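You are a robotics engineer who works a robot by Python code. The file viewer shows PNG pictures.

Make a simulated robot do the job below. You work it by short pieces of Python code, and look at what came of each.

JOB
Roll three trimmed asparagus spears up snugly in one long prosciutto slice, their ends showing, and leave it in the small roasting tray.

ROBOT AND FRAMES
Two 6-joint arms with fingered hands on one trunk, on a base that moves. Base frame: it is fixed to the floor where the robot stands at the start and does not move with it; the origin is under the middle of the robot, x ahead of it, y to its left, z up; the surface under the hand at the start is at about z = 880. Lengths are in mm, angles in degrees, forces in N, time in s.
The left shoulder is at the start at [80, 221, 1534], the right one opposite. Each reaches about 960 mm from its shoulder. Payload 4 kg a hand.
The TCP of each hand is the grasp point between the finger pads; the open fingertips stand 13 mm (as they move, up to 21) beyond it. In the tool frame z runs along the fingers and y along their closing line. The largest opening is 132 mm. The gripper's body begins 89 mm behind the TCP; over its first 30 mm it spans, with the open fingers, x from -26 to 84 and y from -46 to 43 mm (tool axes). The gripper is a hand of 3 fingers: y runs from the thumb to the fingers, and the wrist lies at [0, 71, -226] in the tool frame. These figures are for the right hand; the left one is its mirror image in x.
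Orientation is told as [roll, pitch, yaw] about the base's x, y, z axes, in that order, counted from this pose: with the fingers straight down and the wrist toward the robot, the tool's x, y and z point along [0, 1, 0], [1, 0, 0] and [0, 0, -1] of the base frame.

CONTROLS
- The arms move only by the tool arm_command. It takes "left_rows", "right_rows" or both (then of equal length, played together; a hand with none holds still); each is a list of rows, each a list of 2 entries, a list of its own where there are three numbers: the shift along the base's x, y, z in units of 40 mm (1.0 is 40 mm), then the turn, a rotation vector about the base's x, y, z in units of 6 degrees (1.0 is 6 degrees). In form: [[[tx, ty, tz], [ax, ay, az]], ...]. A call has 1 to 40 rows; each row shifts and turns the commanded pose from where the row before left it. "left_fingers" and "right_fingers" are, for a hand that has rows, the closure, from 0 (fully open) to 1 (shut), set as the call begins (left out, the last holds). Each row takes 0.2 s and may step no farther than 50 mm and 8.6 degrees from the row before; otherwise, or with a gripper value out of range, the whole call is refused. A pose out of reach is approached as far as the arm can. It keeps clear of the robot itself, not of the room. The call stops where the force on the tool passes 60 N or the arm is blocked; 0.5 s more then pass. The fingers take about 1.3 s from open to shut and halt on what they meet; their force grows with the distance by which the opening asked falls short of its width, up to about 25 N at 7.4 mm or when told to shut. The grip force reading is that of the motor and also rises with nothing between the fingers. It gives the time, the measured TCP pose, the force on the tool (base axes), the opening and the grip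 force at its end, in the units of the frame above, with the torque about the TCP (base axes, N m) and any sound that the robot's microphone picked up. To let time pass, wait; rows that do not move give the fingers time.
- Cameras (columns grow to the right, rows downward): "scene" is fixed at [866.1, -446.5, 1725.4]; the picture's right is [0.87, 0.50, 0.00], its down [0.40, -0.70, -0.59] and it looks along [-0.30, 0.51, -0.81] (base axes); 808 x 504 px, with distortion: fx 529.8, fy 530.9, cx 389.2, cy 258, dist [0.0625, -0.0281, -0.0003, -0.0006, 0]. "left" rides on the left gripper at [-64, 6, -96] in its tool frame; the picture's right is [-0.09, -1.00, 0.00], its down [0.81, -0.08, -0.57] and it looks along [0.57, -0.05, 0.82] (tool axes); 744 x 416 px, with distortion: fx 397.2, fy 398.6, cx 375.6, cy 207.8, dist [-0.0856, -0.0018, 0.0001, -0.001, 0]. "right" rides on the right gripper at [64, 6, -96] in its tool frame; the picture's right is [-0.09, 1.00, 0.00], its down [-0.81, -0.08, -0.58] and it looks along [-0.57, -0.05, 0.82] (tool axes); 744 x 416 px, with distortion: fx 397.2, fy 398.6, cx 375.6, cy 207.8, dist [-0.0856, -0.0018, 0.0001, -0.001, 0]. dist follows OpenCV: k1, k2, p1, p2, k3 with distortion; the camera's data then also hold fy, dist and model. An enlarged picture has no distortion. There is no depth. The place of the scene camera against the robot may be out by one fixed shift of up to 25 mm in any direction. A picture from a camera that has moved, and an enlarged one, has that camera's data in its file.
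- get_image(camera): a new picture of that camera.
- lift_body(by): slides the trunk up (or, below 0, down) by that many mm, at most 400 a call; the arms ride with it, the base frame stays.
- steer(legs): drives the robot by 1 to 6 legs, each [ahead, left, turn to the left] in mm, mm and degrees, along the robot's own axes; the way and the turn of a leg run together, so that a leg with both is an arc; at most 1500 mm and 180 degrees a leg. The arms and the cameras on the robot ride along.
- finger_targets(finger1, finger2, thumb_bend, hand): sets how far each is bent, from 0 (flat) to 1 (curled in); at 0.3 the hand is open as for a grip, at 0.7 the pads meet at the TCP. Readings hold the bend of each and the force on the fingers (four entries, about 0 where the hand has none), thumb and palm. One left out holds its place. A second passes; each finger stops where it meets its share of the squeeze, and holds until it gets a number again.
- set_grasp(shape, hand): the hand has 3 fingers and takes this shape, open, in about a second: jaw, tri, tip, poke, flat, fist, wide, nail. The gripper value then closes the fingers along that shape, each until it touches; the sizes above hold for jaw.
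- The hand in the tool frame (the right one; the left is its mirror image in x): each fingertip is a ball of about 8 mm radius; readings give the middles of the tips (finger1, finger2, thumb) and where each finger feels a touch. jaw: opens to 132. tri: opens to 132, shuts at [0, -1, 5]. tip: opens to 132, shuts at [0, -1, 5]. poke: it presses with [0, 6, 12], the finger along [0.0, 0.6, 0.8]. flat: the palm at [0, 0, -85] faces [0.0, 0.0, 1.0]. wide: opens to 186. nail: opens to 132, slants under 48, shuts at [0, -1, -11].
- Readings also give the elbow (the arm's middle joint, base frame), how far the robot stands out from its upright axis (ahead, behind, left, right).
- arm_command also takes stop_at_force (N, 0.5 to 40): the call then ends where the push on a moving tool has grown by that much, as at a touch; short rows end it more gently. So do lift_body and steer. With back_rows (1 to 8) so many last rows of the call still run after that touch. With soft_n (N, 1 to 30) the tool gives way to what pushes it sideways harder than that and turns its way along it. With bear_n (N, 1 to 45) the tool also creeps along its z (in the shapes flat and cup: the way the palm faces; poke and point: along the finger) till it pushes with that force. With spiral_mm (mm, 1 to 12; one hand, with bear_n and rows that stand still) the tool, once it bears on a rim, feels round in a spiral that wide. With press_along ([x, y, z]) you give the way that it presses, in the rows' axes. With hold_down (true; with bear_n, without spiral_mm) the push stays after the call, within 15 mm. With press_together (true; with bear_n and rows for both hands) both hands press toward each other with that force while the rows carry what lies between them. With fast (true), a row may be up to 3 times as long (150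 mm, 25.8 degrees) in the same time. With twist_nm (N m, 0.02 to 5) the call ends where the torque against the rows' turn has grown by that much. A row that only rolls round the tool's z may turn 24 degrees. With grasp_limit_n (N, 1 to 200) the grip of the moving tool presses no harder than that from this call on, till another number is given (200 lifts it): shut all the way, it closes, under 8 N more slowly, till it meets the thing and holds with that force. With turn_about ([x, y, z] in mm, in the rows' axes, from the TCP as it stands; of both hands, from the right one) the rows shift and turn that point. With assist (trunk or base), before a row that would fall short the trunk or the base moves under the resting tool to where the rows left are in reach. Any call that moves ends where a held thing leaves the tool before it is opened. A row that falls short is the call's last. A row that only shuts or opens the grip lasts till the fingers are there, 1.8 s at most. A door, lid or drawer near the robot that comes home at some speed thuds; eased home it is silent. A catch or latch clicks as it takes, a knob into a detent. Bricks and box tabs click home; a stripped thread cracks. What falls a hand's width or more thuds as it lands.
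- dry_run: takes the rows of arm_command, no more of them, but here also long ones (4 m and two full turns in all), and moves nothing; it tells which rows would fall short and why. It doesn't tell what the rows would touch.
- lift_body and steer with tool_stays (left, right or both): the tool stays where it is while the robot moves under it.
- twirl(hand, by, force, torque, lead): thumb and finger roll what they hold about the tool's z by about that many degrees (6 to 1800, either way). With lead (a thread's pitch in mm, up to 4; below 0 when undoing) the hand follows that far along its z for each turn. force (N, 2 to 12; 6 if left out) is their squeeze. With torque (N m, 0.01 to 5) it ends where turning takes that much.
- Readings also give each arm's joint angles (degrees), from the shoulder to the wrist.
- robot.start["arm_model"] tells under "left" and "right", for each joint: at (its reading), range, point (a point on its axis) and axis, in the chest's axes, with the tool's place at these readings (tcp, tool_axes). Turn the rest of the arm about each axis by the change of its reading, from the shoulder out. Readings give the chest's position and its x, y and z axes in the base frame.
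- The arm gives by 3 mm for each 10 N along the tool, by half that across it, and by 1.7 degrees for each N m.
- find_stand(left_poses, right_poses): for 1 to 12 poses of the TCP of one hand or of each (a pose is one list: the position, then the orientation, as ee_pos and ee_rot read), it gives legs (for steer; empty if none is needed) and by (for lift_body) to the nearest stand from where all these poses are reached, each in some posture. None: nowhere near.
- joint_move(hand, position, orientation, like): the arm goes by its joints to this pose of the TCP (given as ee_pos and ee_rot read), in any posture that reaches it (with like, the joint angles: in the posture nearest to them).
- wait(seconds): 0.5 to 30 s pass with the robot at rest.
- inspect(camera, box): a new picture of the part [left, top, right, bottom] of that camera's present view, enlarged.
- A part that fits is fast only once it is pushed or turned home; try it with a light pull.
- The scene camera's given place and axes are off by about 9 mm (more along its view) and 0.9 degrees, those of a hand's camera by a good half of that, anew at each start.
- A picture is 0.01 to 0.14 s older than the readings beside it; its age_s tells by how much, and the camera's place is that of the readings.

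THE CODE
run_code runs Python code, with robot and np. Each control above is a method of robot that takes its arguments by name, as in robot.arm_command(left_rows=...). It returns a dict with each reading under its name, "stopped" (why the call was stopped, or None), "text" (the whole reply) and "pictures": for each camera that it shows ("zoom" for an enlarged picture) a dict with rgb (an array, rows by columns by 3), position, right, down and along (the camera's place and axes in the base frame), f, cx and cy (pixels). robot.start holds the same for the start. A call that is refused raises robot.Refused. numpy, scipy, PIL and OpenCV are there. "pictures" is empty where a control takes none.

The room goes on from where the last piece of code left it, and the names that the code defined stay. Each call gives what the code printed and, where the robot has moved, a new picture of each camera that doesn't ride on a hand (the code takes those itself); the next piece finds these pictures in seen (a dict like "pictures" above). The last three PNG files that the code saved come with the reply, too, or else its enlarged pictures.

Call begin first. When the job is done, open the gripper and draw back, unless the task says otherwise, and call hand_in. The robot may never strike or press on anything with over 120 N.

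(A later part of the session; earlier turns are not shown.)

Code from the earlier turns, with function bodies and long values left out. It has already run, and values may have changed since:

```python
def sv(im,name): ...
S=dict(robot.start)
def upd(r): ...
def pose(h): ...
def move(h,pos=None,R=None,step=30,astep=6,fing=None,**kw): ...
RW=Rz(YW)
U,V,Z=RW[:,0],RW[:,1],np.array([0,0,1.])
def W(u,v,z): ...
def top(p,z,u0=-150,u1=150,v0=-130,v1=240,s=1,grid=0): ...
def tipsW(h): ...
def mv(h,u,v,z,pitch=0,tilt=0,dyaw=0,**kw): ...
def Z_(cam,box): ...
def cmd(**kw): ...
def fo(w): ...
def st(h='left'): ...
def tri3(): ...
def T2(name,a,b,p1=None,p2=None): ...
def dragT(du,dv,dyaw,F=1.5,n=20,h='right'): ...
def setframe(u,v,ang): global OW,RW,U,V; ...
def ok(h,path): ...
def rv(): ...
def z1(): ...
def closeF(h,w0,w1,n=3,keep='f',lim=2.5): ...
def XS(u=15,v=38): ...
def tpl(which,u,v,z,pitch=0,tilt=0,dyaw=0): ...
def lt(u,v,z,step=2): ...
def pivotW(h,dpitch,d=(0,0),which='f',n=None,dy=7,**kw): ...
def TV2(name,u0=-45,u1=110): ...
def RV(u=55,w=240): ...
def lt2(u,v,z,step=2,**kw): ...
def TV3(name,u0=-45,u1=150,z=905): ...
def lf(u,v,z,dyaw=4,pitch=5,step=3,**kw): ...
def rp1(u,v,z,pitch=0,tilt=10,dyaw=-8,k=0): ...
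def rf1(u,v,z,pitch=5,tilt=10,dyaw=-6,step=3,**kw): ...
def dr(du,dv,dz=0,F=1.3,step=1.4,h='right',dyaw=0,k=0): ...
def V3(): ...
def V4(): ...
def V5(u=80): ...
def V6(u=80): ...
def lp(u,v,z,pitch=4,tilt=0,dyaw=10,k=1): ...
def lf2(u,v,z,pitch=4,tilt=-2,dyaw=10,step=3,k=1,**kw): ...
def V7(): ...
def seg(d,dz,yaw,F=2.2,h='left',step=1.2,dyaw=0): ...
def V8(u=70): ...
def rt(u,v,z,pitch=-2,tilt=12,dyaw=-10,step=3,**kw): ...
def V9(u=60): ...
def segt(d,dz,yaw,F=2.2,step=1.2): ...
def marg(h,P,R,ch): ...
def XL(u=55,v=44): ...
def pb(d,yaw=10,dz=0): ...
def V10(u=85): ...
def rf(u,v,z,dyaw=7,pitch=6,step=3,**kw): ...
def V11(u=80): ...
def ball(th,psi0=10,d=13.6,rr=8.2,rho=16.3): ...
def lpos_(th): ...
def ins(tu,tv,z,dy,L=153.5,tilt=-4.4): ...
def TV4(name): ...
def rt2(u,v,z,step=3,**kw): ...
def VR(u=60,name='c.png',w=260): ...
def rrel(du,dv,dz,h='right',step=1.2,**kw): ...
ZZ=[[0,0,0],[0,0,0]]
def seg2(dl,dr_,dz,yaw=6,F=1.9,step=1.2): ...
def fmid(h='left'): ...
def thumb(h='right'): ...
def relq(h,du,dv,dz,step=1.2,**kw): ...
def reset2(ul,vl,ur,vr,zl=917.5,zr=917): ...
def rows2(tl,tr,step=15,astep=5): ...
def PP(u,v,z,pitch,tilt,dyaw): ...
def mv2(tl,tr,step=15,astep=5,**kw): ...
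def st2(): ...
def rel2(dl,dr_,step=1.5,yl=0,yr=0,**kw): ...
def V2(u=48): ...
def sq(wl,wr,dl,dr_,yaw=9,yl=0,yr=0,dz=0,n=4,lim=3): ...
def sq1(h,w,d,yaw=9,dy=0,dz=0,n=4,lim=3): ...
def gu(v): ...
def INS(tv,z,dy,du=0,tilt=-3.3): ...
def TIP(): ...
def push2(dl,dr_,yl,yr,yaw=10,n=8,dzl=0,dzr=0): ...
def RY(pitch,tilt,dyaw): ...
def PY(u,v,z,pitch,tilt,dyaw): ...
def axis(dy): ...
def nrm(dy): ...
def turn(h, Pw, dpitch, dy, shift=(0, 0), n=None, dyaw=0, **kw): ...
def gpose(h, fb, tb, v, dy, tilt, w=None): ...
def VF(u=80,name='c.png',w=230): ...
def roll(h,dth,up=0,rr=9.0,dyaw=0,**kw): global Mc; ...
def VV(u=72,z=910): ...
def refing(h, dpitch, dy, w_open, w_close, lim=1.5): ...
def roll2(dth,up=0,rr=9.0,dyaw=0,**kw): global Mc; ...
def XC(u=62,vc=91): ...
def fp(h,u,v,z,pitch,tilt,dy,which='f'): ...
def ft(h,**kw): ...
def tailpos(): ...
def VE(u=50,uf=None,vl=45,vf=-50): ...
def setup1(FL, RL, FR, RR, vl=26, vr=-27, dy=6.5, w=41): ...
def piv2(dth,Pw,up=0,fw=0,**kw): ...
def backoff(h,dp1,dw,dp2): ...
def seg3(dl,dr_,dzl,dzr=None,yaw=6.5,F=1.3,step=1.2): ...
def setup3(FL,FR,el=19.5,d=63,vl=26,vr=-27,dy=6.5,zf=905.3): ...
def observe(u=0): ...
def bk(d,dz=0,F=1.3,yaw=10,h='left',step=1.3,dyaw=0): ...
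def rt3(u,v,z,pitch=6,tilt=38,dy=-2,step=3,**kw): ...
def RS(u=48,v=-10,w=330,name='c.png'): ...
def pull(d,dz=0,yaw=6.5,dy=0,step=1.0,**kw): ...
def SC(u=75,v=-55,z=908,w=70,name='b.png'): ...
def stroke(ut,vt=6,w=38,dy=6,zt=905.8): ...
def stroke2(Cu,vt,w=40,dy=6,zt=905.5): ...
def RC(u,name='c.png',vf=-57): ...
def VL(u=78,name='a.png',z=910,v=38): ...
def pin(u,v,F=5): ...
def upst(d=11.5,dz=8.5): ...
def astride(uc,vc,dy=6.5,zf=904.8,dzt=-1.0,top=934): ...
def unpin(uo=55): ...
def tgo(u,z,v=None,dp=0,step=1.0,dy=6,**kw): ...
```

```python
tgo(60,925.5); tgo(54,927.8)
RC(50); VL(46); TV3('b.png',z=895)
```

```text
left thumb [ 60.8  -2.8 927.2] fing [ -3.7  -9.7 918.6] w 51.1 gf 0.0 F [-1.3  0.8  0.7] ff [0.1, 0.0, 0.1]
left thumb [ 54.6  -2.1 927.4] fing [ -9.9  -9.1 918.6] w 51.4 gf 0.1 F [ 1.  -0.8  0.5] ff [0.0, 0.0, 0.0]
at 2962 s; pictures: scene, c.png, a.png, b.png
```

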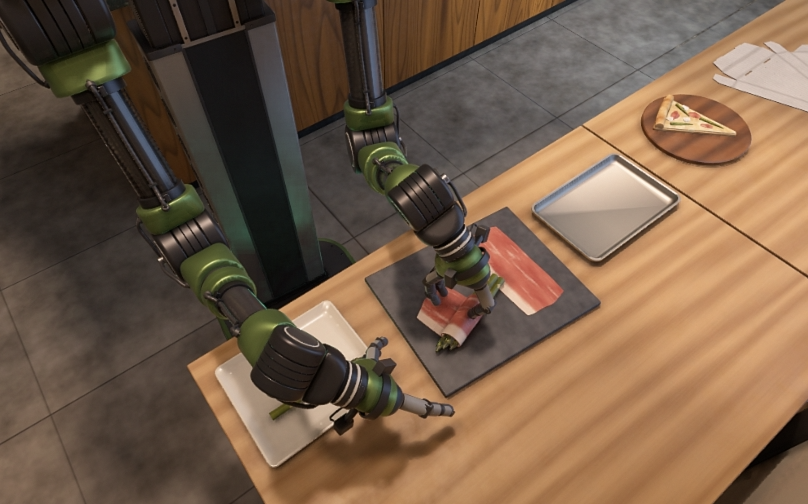

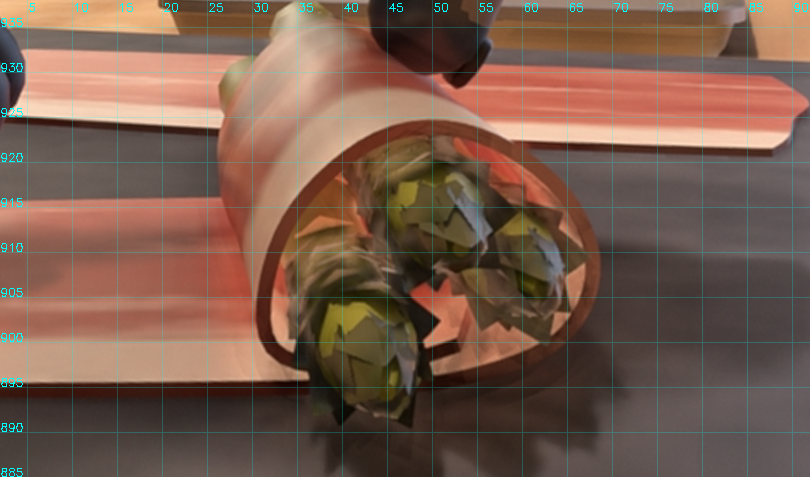

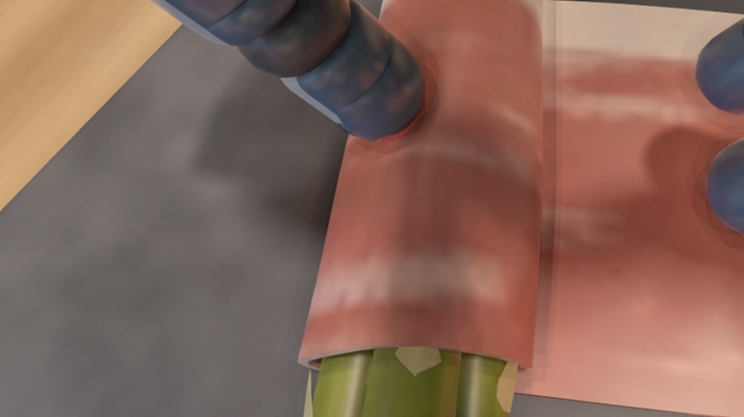

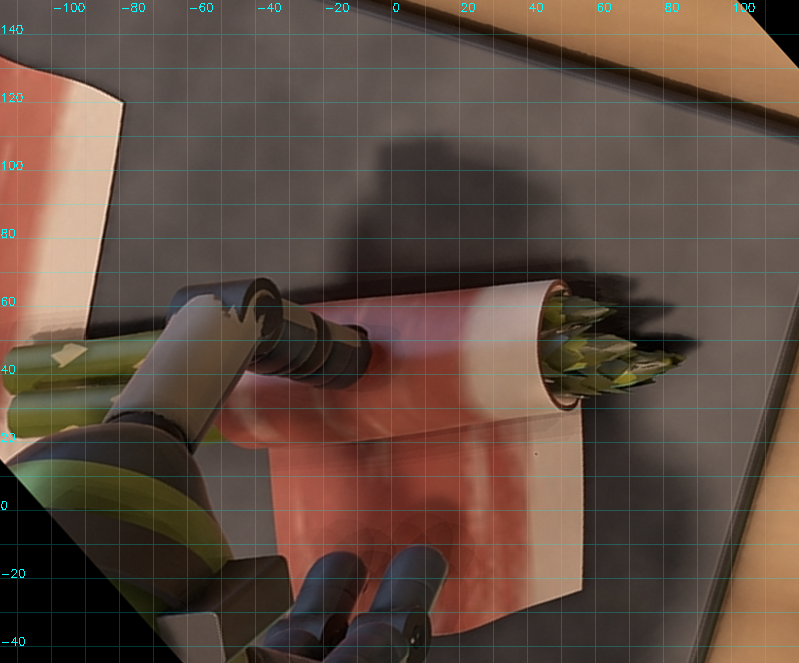

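```python
tgo(72,930,dp=8,step=3); tgo(78,914,step=3,stop_at_force=2.5); tgo(77,904.5,step=2,stop_at_force=2.5)
RC(52,'b.png')
tgo(71,904.5,stop_at_force=2.5)
RC(50); VL(46)
```

```text
left thumb [ 70.2  -1.2 930.5] fing [  5.1  -8.2 931.1] w 51.4 gf 0.2 F [ 0.7 -0.1 -0.1] ff [0.0, 0.1, 0.1]
left thumb [ 78.6  -0.3 912.9] fing [ 13.6  -7.2 913.6] w 51.4 gf 0.1 F [ 0.1  0.3 -1. ] ff [0.0, 0.0, 0.0]
left thumb [ 77.   -0.1 904.4] fing [ 11.9  -7.1 905.1] w 51.4 gf 0.1 F [ 0.4 -0.6 -0.1] ff [0.0, 0.1, 0.0]
left thumb [ 71.6  -0.3 904.4] fing [  6.5  -7.1 905. ] w 51.4 gf 0.0 F [-0.2  0.1  1.9] ff [0.1, 0.0, 0.0]
at 2970 s; pictures: scene, b.png, c.png, a.png
```

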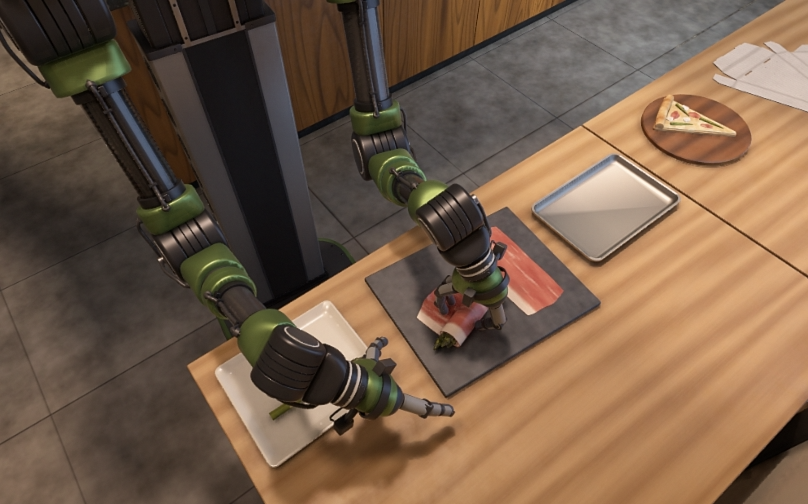

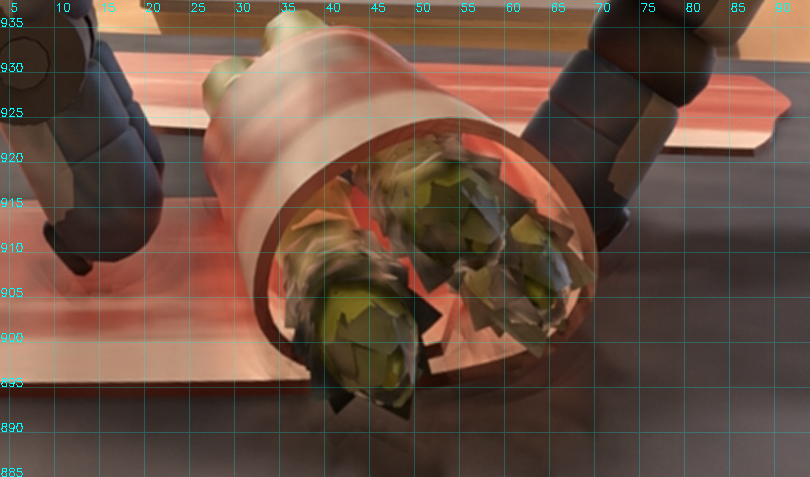

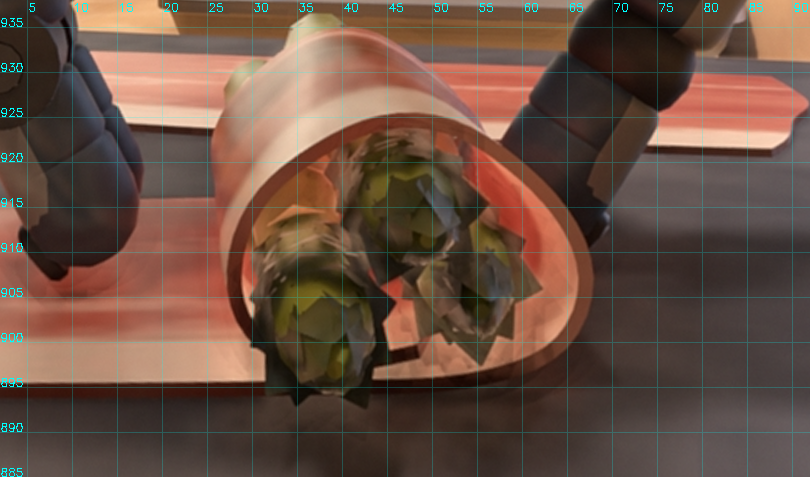

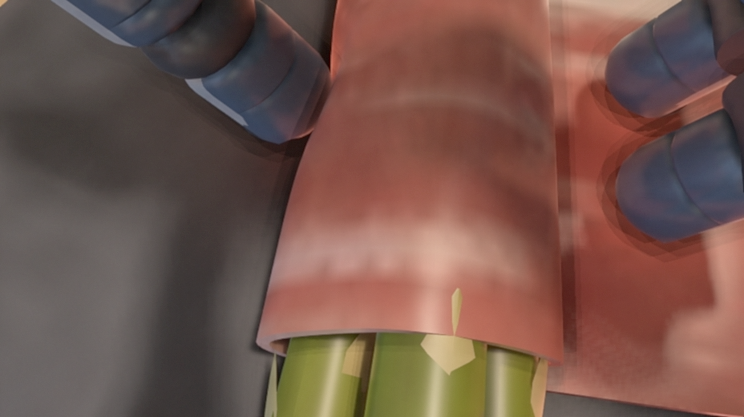

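```python
import inspect as _insp
st2()
RC(47)
SC(30,0)
```

```text
left f [5.1, 4.9, 904.6] [7.9, -19.2, 905.4] t [71.6, -0.3, 904.4] w 51.4 F [-0.2  0.1  1.9] ff [0.1, 0.0, 0.0]
right f [-20.2, -163.3, 917.6] [-21.6, -145.3, 933.7] t [127.9, -163.9, 932.1] w 131.8 F [ 0.3  0.3 -0.3] ff [0.0, 0.0, 0.0]
at 2972 s; pictures: c.png, b.png
```

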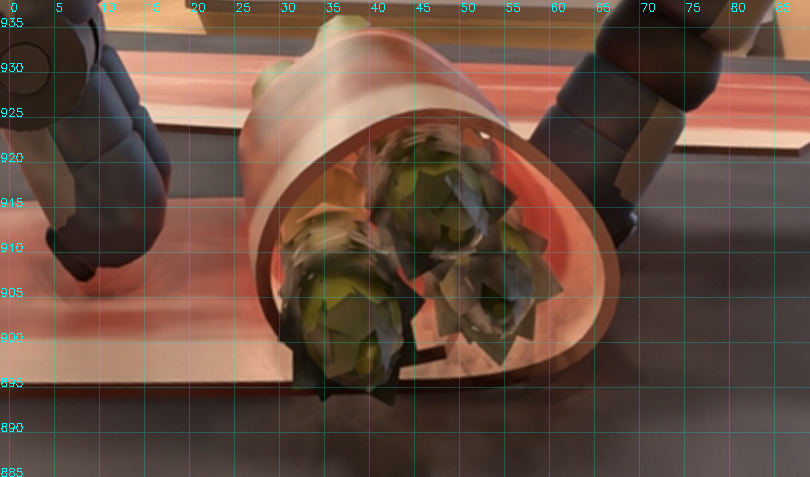

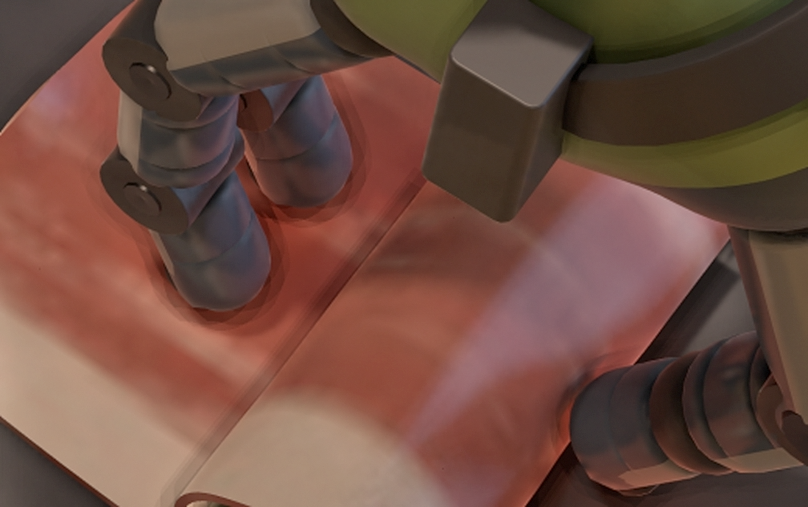

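```python
import dis
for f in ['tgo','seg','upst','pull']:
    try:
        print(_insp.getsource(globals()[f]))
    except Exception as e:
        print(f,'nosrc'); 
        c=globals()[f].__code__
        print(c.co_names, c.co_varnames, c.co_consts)
print(S['left'].keys() if isinstance(S,dict) and 'left' in S else type(S))
TV3('a.png')
```

```text
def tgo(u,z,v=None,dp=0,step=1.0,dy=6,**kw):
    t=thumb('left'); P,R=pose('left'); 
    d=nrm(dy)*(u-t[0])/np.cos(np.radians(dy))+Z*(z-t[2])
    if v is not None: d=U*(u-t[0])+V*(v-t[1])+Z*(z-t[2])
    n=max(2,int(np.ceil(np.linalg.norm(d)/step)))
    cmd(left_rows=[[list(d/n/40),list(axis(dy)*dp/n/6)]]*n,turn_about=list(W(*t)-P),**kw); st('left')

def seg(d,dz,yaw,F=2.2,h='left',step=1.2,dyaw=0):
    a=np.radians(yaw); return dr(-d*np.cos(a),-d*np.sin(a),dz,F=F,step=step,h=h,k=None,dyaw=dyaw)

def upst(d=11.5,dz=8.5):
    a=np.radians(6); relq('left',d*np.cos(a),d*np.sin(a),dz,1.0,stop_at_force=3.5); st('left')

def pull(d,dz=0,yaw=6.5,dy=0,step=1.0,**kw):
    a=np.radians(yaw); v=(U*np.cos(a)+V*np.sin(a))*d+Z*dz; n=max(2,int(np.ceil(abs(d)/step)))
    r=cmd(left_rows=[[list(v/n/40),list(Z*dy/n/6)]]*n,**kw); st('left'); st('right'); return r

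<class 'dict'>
at 2972 s; pictures: a.png
```

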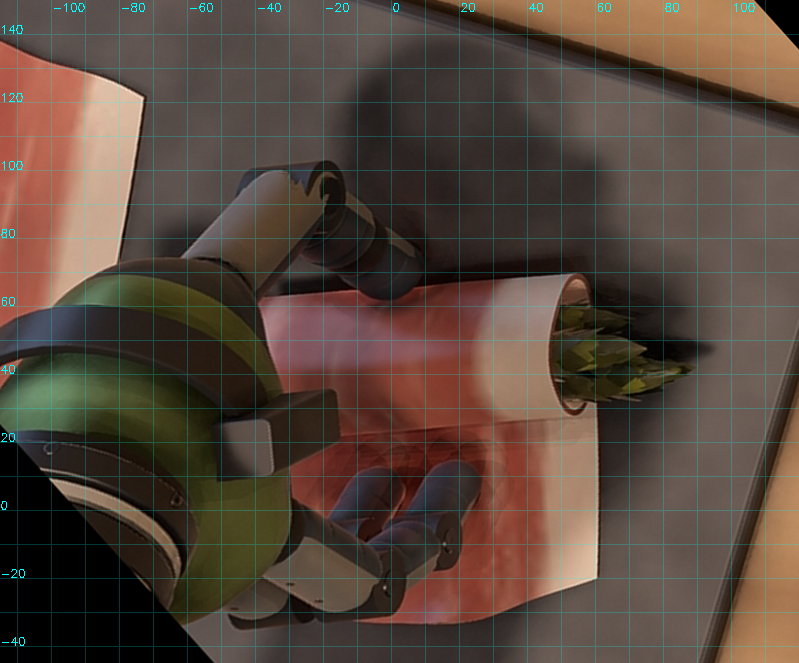

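```python
tgo(66,910,stop_at_force=3)
tgo(59,915.5,stop_at_force=3)
RC(42,'a.png')
tgo(51,919.5,stop_at_force=3)
RC(38,'c.png')
```

```text
left thumb [ 65.8  -2.  910. ] fing [  0.7  -8.9 910.6] w 51.4 gf 0.0 F [-0.5  1.4 -0.9] ff [0.0, 0.0, 0.0]
left thumb [ 57.3  -1.  915.4] fing [ -7.7  -7.9 916. ] w 51.4 gf 0.0 F [-0.1  0.3 -0.3] ff [0.0, 0.0, 0.0]
left thumb [ 51.1  -4.  919.6] fing [-14.  -10.9 920.2] w 51.4 gf 0.0 F [-0.1  0.5  0.9] ff [0.0, 0.1, 0.0]
at 2978 s; pictures: scene, a.png, c.png
```

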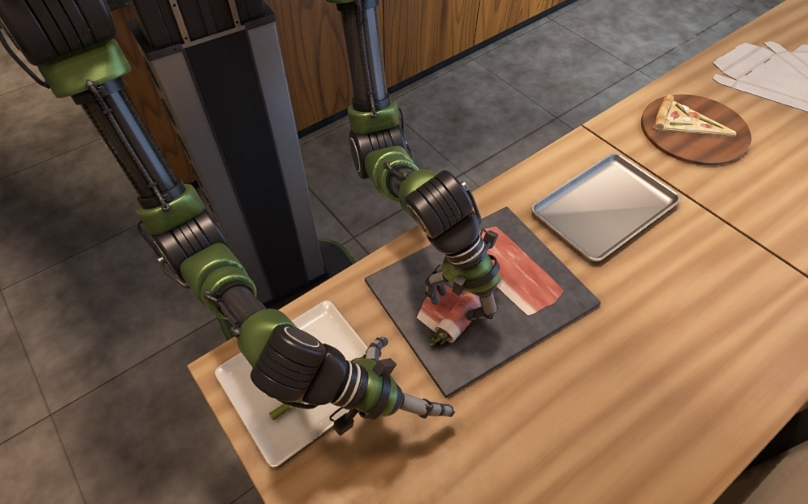

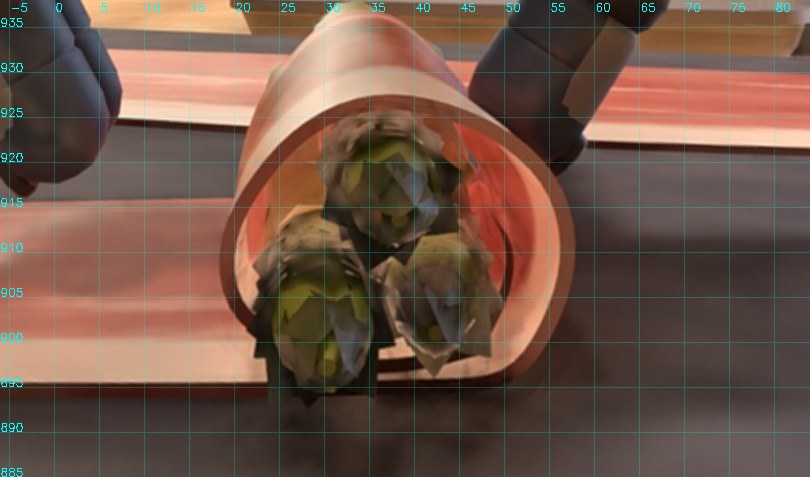

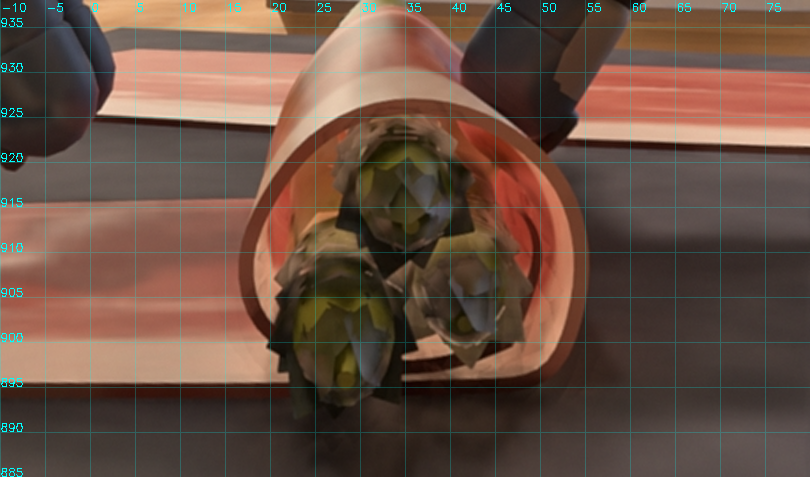

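```python
tgo(58,919,v=-1,step=2)
tgo(61,907,v=-1,step=1.5,stop_at_force=3)
tgo(57,906.5,v=-1,stop_at_force=3)
RC(36,'a.png')
tgo(51,911,v=-1.5,stop_at_force=3)
tgo(44,916,v=-2,stop_at_force=3)
RC(30,'c.png')
```

```text
left thumb [ 57.4  -0.6 918.2] fing [ -7.7  -7.6 918.8] w 51.4 gf 0.1 F [ 0.1 -0.7 -0.4] ff [0.1, 0.1, 0.0]
left thumb [ 61.   -0.3 907.7] fing [ -4.1  -7.3 908.1] w 51.4 gf 0.0 F [ 0.3 -0.3  0.3] ff [0.0, 0.0, 0.1]
left thumb [ 59.1  -0.5 906.5] fing [ -6.   -7.5 906.9] w 51.4 gf 0.1 F [ 1.3 -0.5  0.2] ff [0.0, 0.0, 0.0]
left thumb [ 51.   -0.8 909.8] fing [-14.1  -7.8 910.2] w 51.8 gf 0.1 F [-0.3  0.4  0.6] ff [0.0, 0.0, 0.1]
left thumb [ 44.2  -3.6 917.5] fing [-20.9 -10.6 917.9] w 51.8 gf 0.0 F [-0.1 -0.2  0. ] ff [0.1, 0.0, 0.1]
at 2988 s; pictures: scene, a.png, c.png
```

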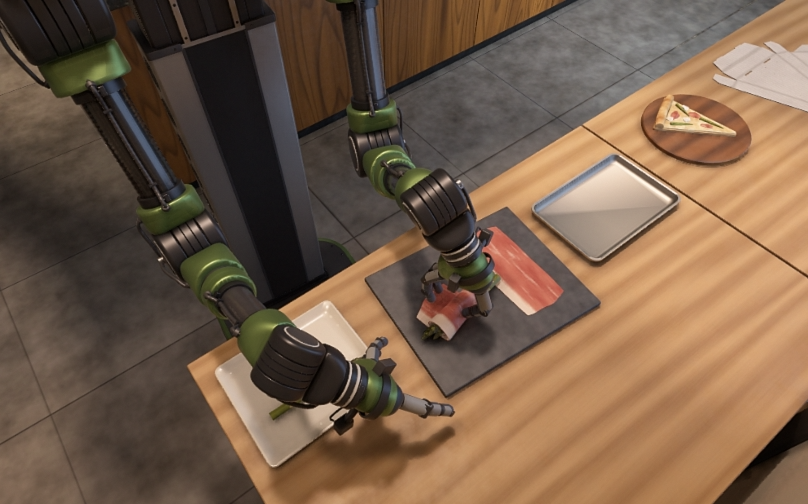

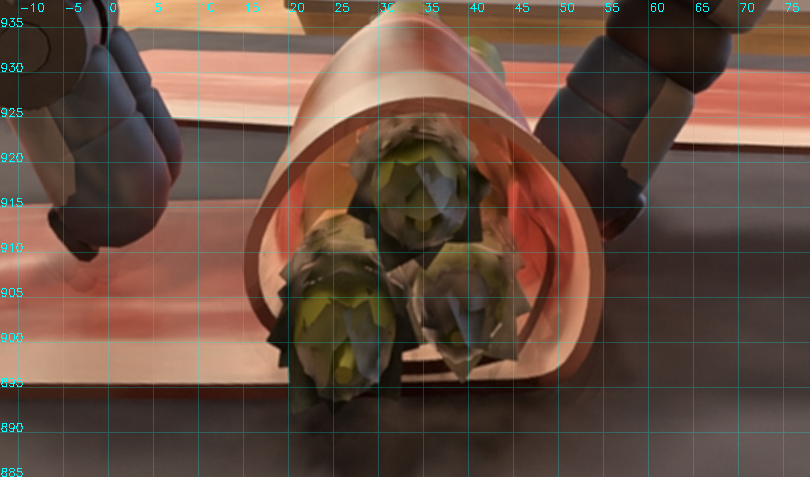

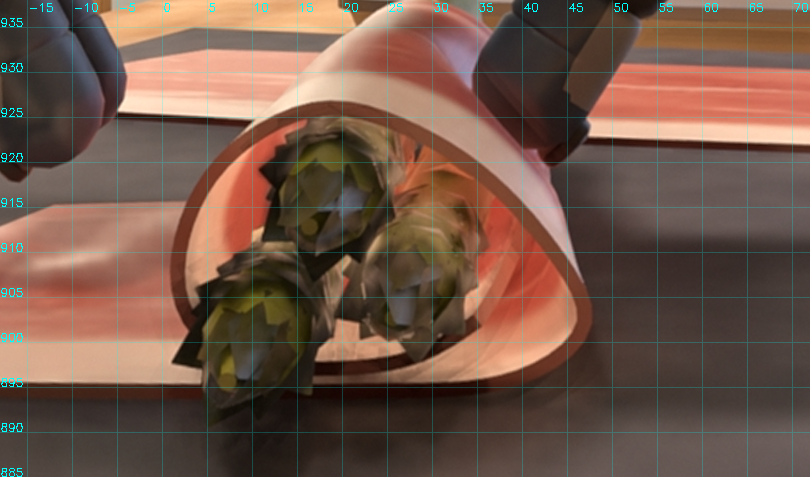

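```python
relq('left',5,0,3,2)
relq('left',3,0,25,4)
mv('left',25,70,978,0,-20,9,fing=0)
mv('left',15,165,978,0,-42,9)
mv('left',15,165,930,0,-42,9)
TV3('b.png',u0=-70,u1=110)
VL(22,'a.png')
RC(25)
```

```text
at 2995 s; pictures: scene, b.png, a.png, c.png
```

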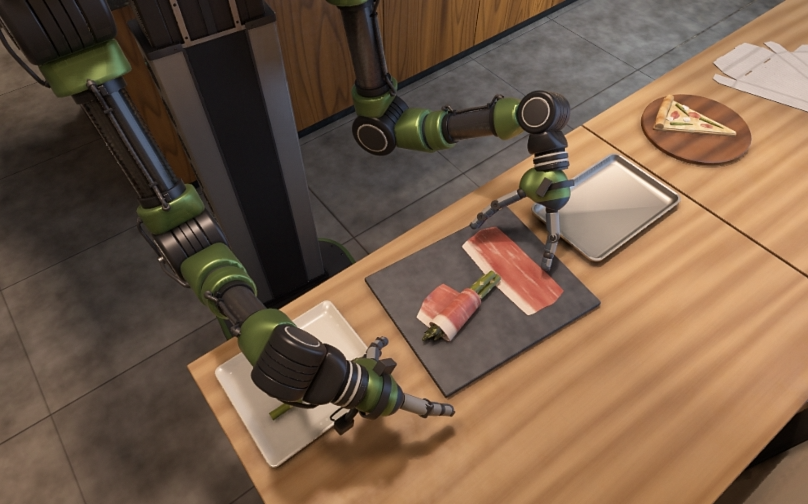

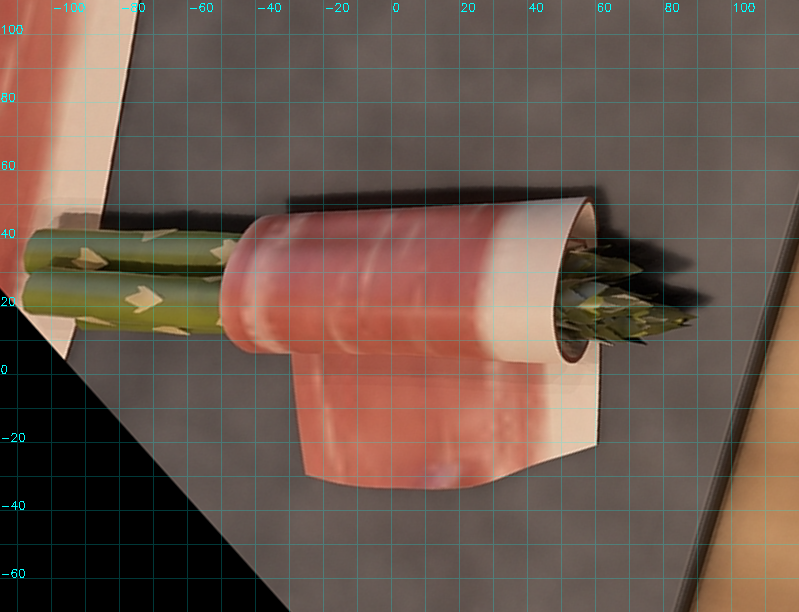

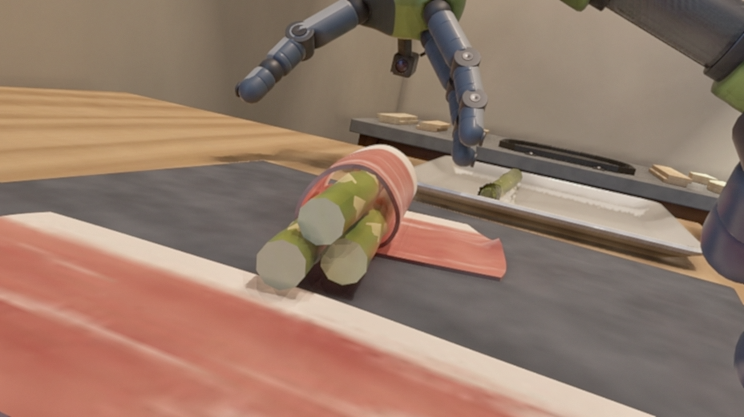

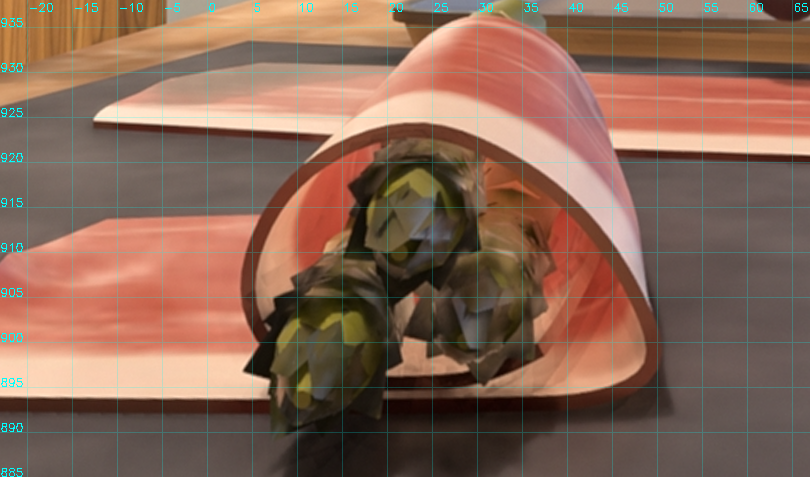

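```python
ps=Z_('scene',[405,270,505,355]); sv(top(ps,895.3,-60,60,-80,70,s=5.2,grid=10),'b.png')
```

```text
at 2995 s; pictures: b.png
```

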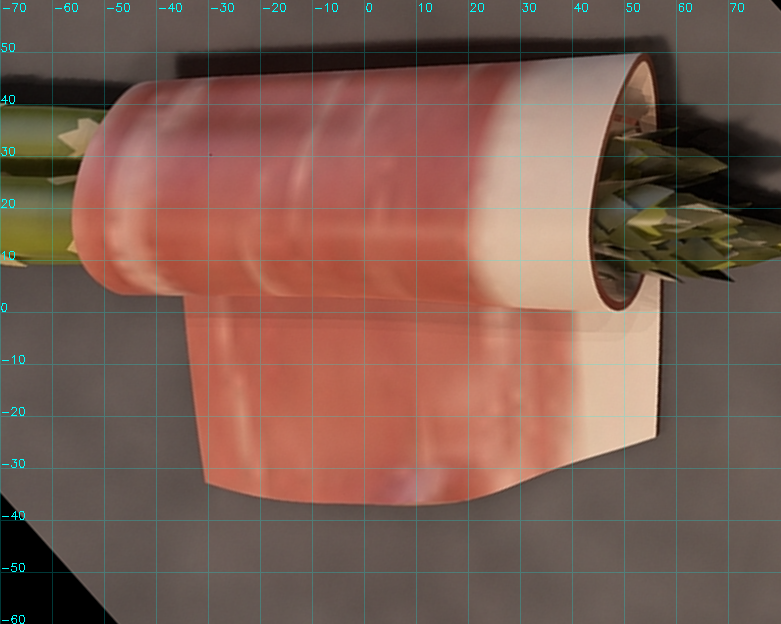

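```python
mv('left',15,165,978,0,-42,9)
mv('left',38,40,978,-3,-8,3,fing=fo(72))
cmd(left_rows=[ZZ]*3)
pin(-25,-31)
move('left',*fp('left',-6,4,945,-2,-4,0),step=6,astep=3,stop_at_force=3); st2()
SC(10,-10,w=110)
```

```text
right thumb [-24.1 -32.  901.8] fing [-172.3  -27.3  918.7] w 131.6 gf 0.0 F [-2.1 -1.5  5. ] ff [0.0, 0.0, 0.0]
left f [-5.6, 16.0, 944.6] [-6.1, -7.0, 947.7] t [82.9, 4.4, 950.3] w 72.6 F [-0.2  0.2 -0.6] ff [0.0, 0.1, 0.0]
right f [-172.6, -36.3, 911.4] [-172.1, -17.6, 926.6] t [-24.2, -31.6, 901.6] w 131.0 F [-1.5 -0.6  4.3] ff [0.0, 0.0, 0.0]
at 3012 s; pictures: scene, b.png
```

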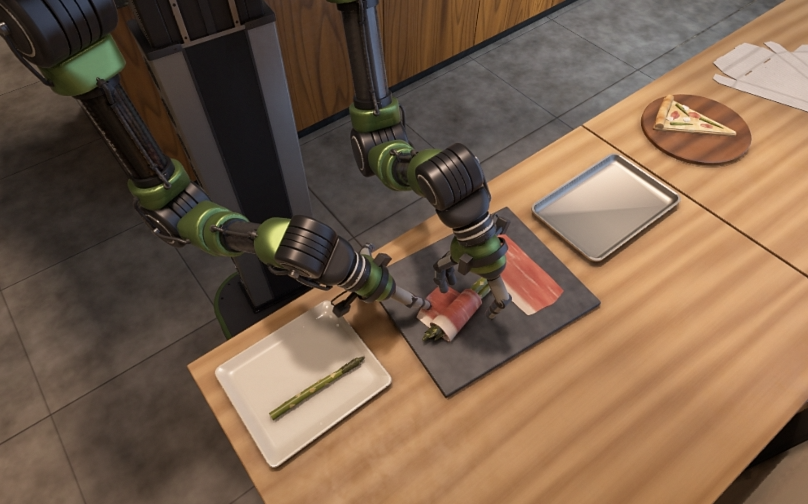

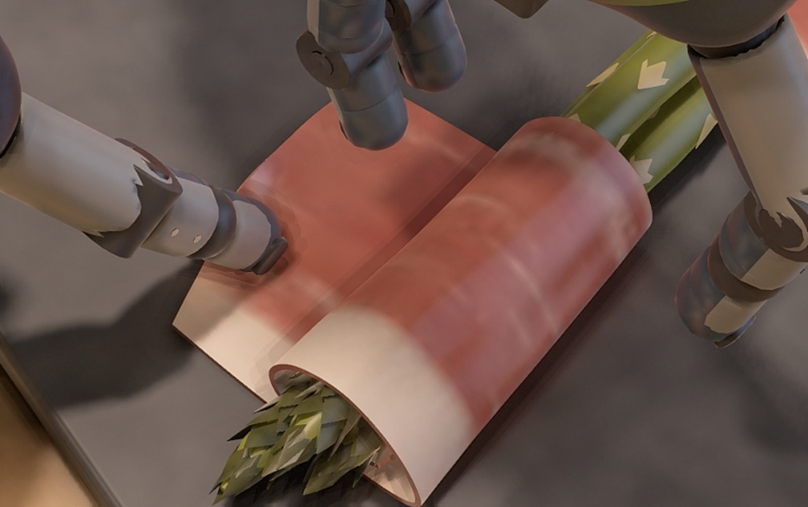

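```python
move('left',*fp('left',-6,3,922,-2,1.5,0),step=4,astep=3,stop_at_force=3)
move('left',*fp('left',-4,3,911,-2,1.5,0),step=2,astep=3,stop_at_force=3); st2()
move('left',*fp('left',1,3,908,-2,1.5,0),step=1,astep=3,stop_at_force=3); st2()
SC(20,-20,w=90,name='a.png')
move('left',*fp('left',5,3,905,-2,1.5,0),step=1,astep=3,stop_at_force=3); st2()
SC(20,-20,w=90,name='b.png')
```

```text
left f [-1.6, 14.7, 910.5] [-2.1, -8.5, 911.5] t [86.9, 2.5, 914.8] w 72.6 F [ 0.8 -0.3  0.5] ff [0.0, 0.0, 0.1]
right f [-172.3, -36.3, 911.1] [-171.8, -17.6, 926.3] t [-23.9, -31.6, 901.6] w 131.2 F [-1.3  0.1  3.5] ff [0.1, 0.1, 0.1]
left f [0.9, 16.0, 907.6] [0.4, -7.2, 908.6] t [89.4, 4.1, 911.9] w 72.6 F [0.3 0.3 0.4] ff [0.0, 0.0, 0.1]
right f [-172.3, -36.4, 911.2] [-171.8, -17.7, 926.4] t [-23.9, -31.7, 901.7] w 131.3 F [-0.3 -0.3  4.5] ff [0.1, 0.0, 0.1]
left f [3.8, 15.0, 904.5] [3.3, -8.2, 905.2] t [92.3, 2.7, 909.1] w 73.0 F [ 0.3 -0.3 -0.4] ff [0.0, 0.0, 0.0]
right f [-172.6, -36.6, 910.7] [-172.2, -17.9, 926.0] t [-24.2, -31.9, 901.9] w 131.6 F [0.5 0.1 6. ] ff [0.1, 0.0, 0.0]
at 3020 s; pictures: scene, a.png, b.png
```

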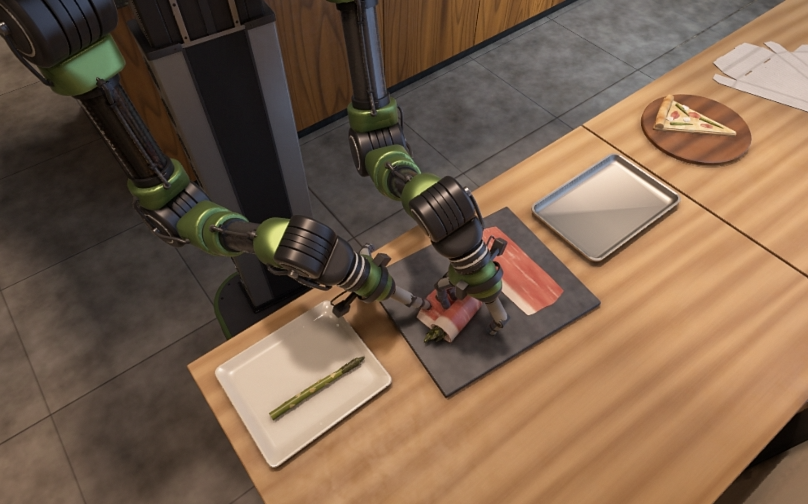

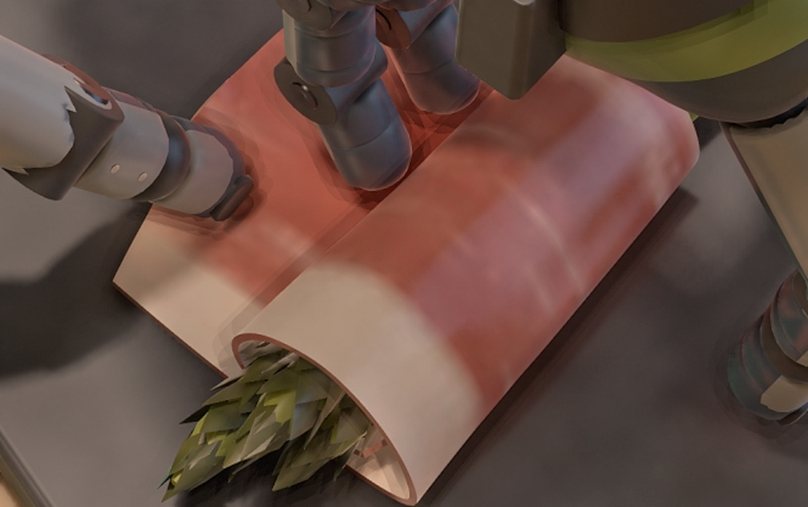

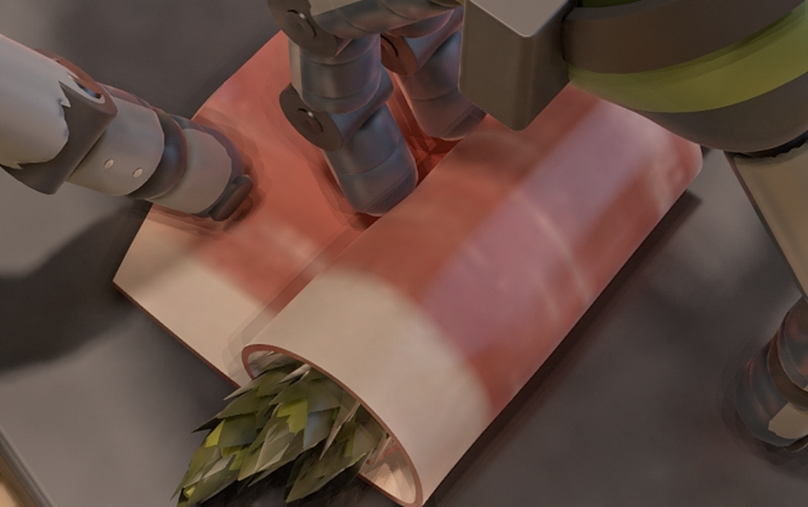

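```python
def fen(u,z,dy=1,v=2,step=1,lim=3):
    move('left',*fp('left',u,v,z,-2,1.5,dy),step=step,astep=2,stop_at_force=lim); t=tipsW('left'); print(t[0].round(1),t[1].round(1),'F',(np.array(S['left_ft_force'])@RW).round(1),'FR',(np.array(S['right_ft_force'])@RW).round(1))
fen(7.5,905,dy=2)
SC(20,-20,w=90,name='a.png')
fen(10,905,dy=3)
SC(20,-20,w=90,name='b.png')
```

```text
[  7.8  14.5 904.3] [  8.   -9.4 904.5] F [-1.5  0.2 -0.1] FR [-0.6  0.7  4.8]
[  9.8  12.9 906.9] [ 12.1 -12.8 907.1] F [-0.6 -0.   0.7] FR [1.2 0.3 5.8]
at 3023 s; pictures: scene, a.png, b.png
```

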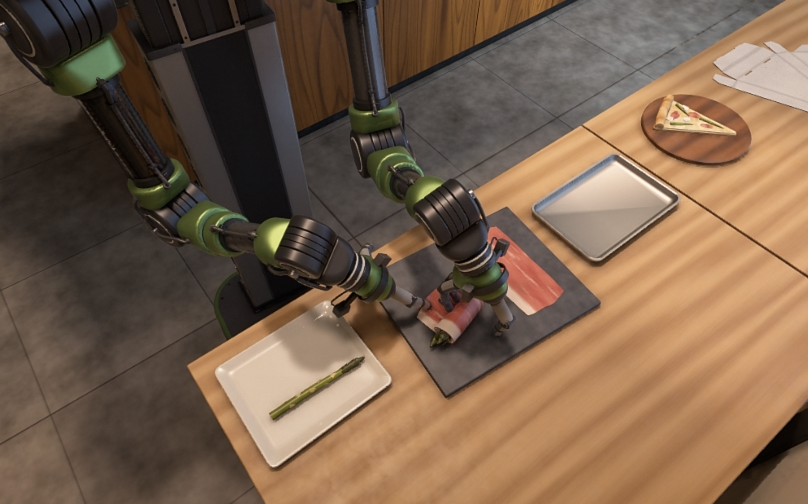

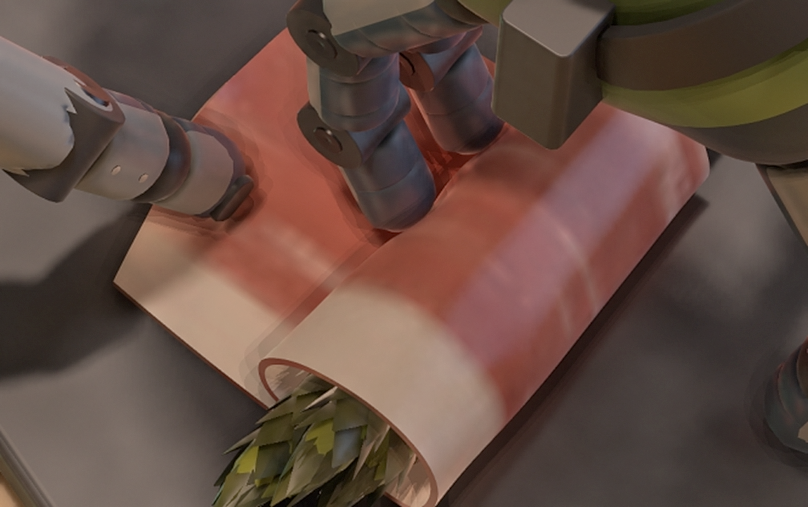

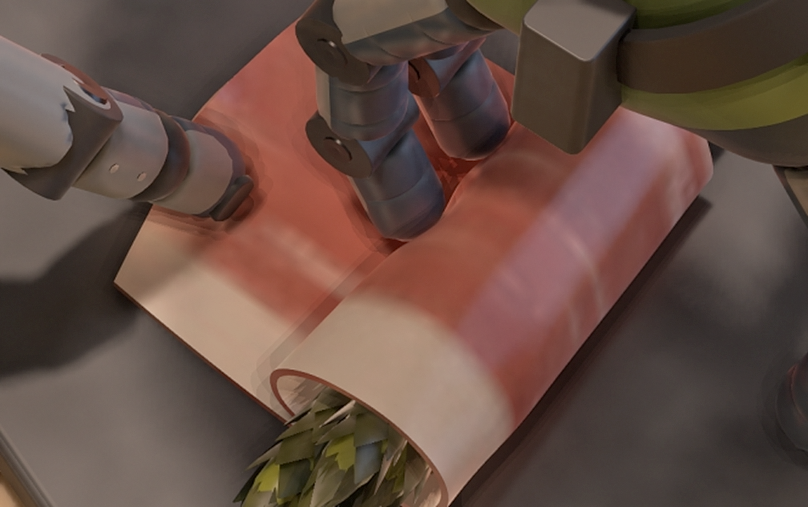

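```python
def TV4(name='b.png',z=905,u0=-50,u1=85):
    ps=Z_('scene',[405,270,515,365]); sv(top(ps,z,u0,u1,-95,65,s=5,grid=10),name)
TV4('b.png')
SC(38,-55,w=45,name='a.png')
```

```text
at 3023 s; pictures: b.png, a.png
```

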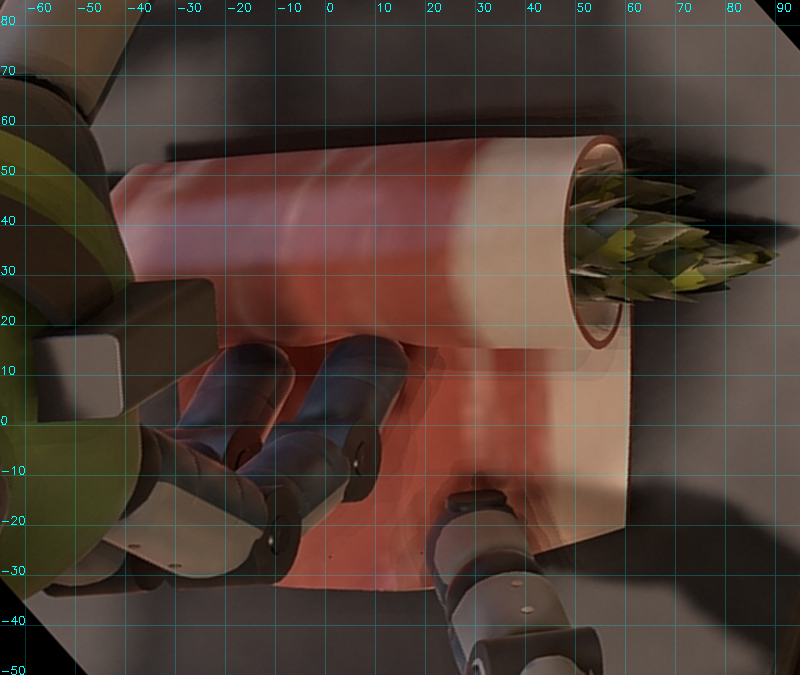

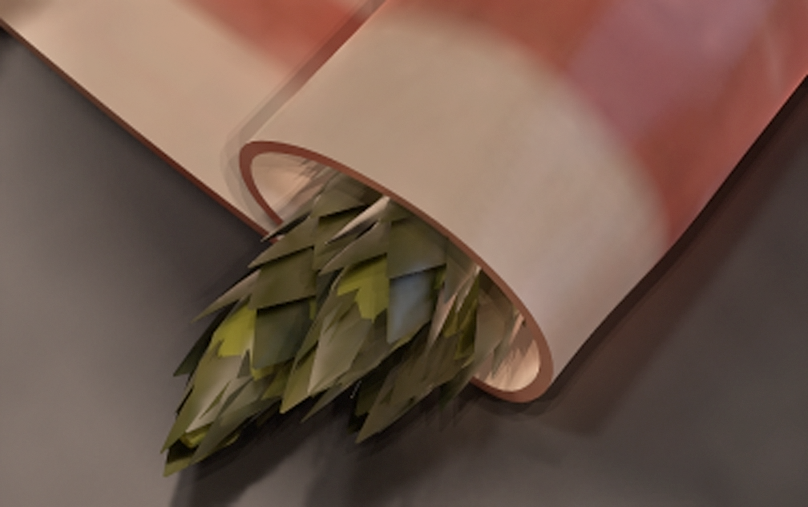

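```python
fen(3,907,dy=3,v=0,step=1.5)
fen(3,920,dy=4,v=0,step=3)
fen(4,920,dy=4,v=-16,step=3,lim=2)
st2()
SC(10,-30,w=110,name='a.png')
```

```text
[  2.2  13.9 907.1] [  3.1 -11.1 906.5] F [-0.6  0.6  1. ] FR [ 0.4 -0.7  4.6]
[  2.3  12.  919.9] [  3.4 -12.9 919.3] F [-0.4 -0.5  0.3] FR [1.  0.2 5.4]
[  4.8  -4.2 920.2] [  6.  -29.1 919.6] F [ 0.3 -0.8 -0.3] FR [0.4 0.2 5.1]
left f [4.8, -4.2, 920.2] [6.0, -29.1, 919.6] t [93.7, -10.7, 922.8] w 72.3 F [ 0.3 -0.8 -0.3] ff [0.0, 0.0, 0.1]
right f [-172.4, -36.4, 910.6] [-171.9, -17.6, 925.9] t [-23.9, -31.6, 901.6] w 131.1 F [0.4 0.2 5.1] ff [0.1, 0.0, 0.0]
at 3028 s; pictures: scene, a.png
```

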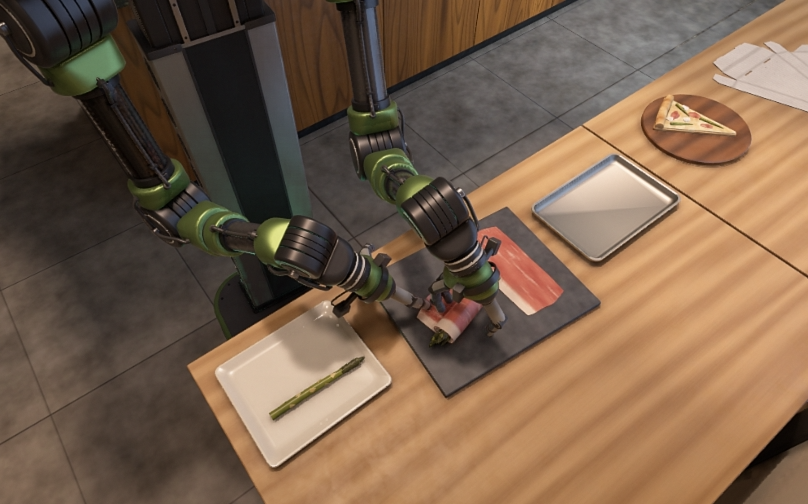

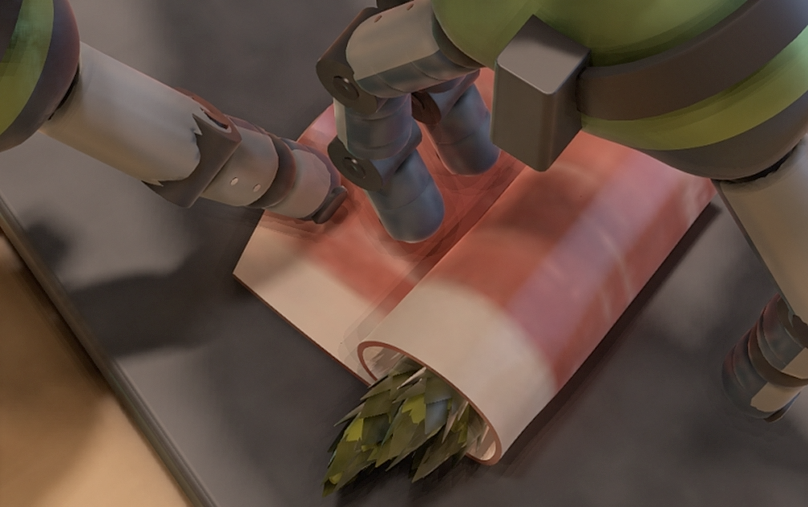

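```python
fen(8,921,dy=4,v=-32,step=2.5,lim=2)
fen(11,915,dy=4,v=-32,step=1,lim=2.5)
SC(25,-40,w=80,name='a.png')
fen(12.5,910,dy=4,v=-32,step=1,lim=2.5)
fen(13.5,904.8,dy=4,v=-32,step=1,lim=2.5)
SC(25,-40,w=80,name='c.png')
TV4('b.png')
```

```text
[  7.8 -19.8 922. ] [  9.2 -44.8 921.6] F [ 0.1 -0.1  0. ] FR [-0.1  0.2  4.6]
[  9.4 -19.6 915.4] [ 10.7 -44.5 915. ] F [-0.8  0.4  0.3] FR [-0.1 -0.2  6.3]
[ 12.3 -19.2 910.1] [ 12.5 -43.7 909.1] F [-0.1 -0.   0.7] FR [0.2 0.9 4. ]
[ 10.9 -20.6 904.2] [ 13.  -44.9 903.5] F [-0.6  0.8  1.4] FR [0.5 0.6 5.5]
at 3035 s; pictures: scene, a.png, c.png, b.png
```

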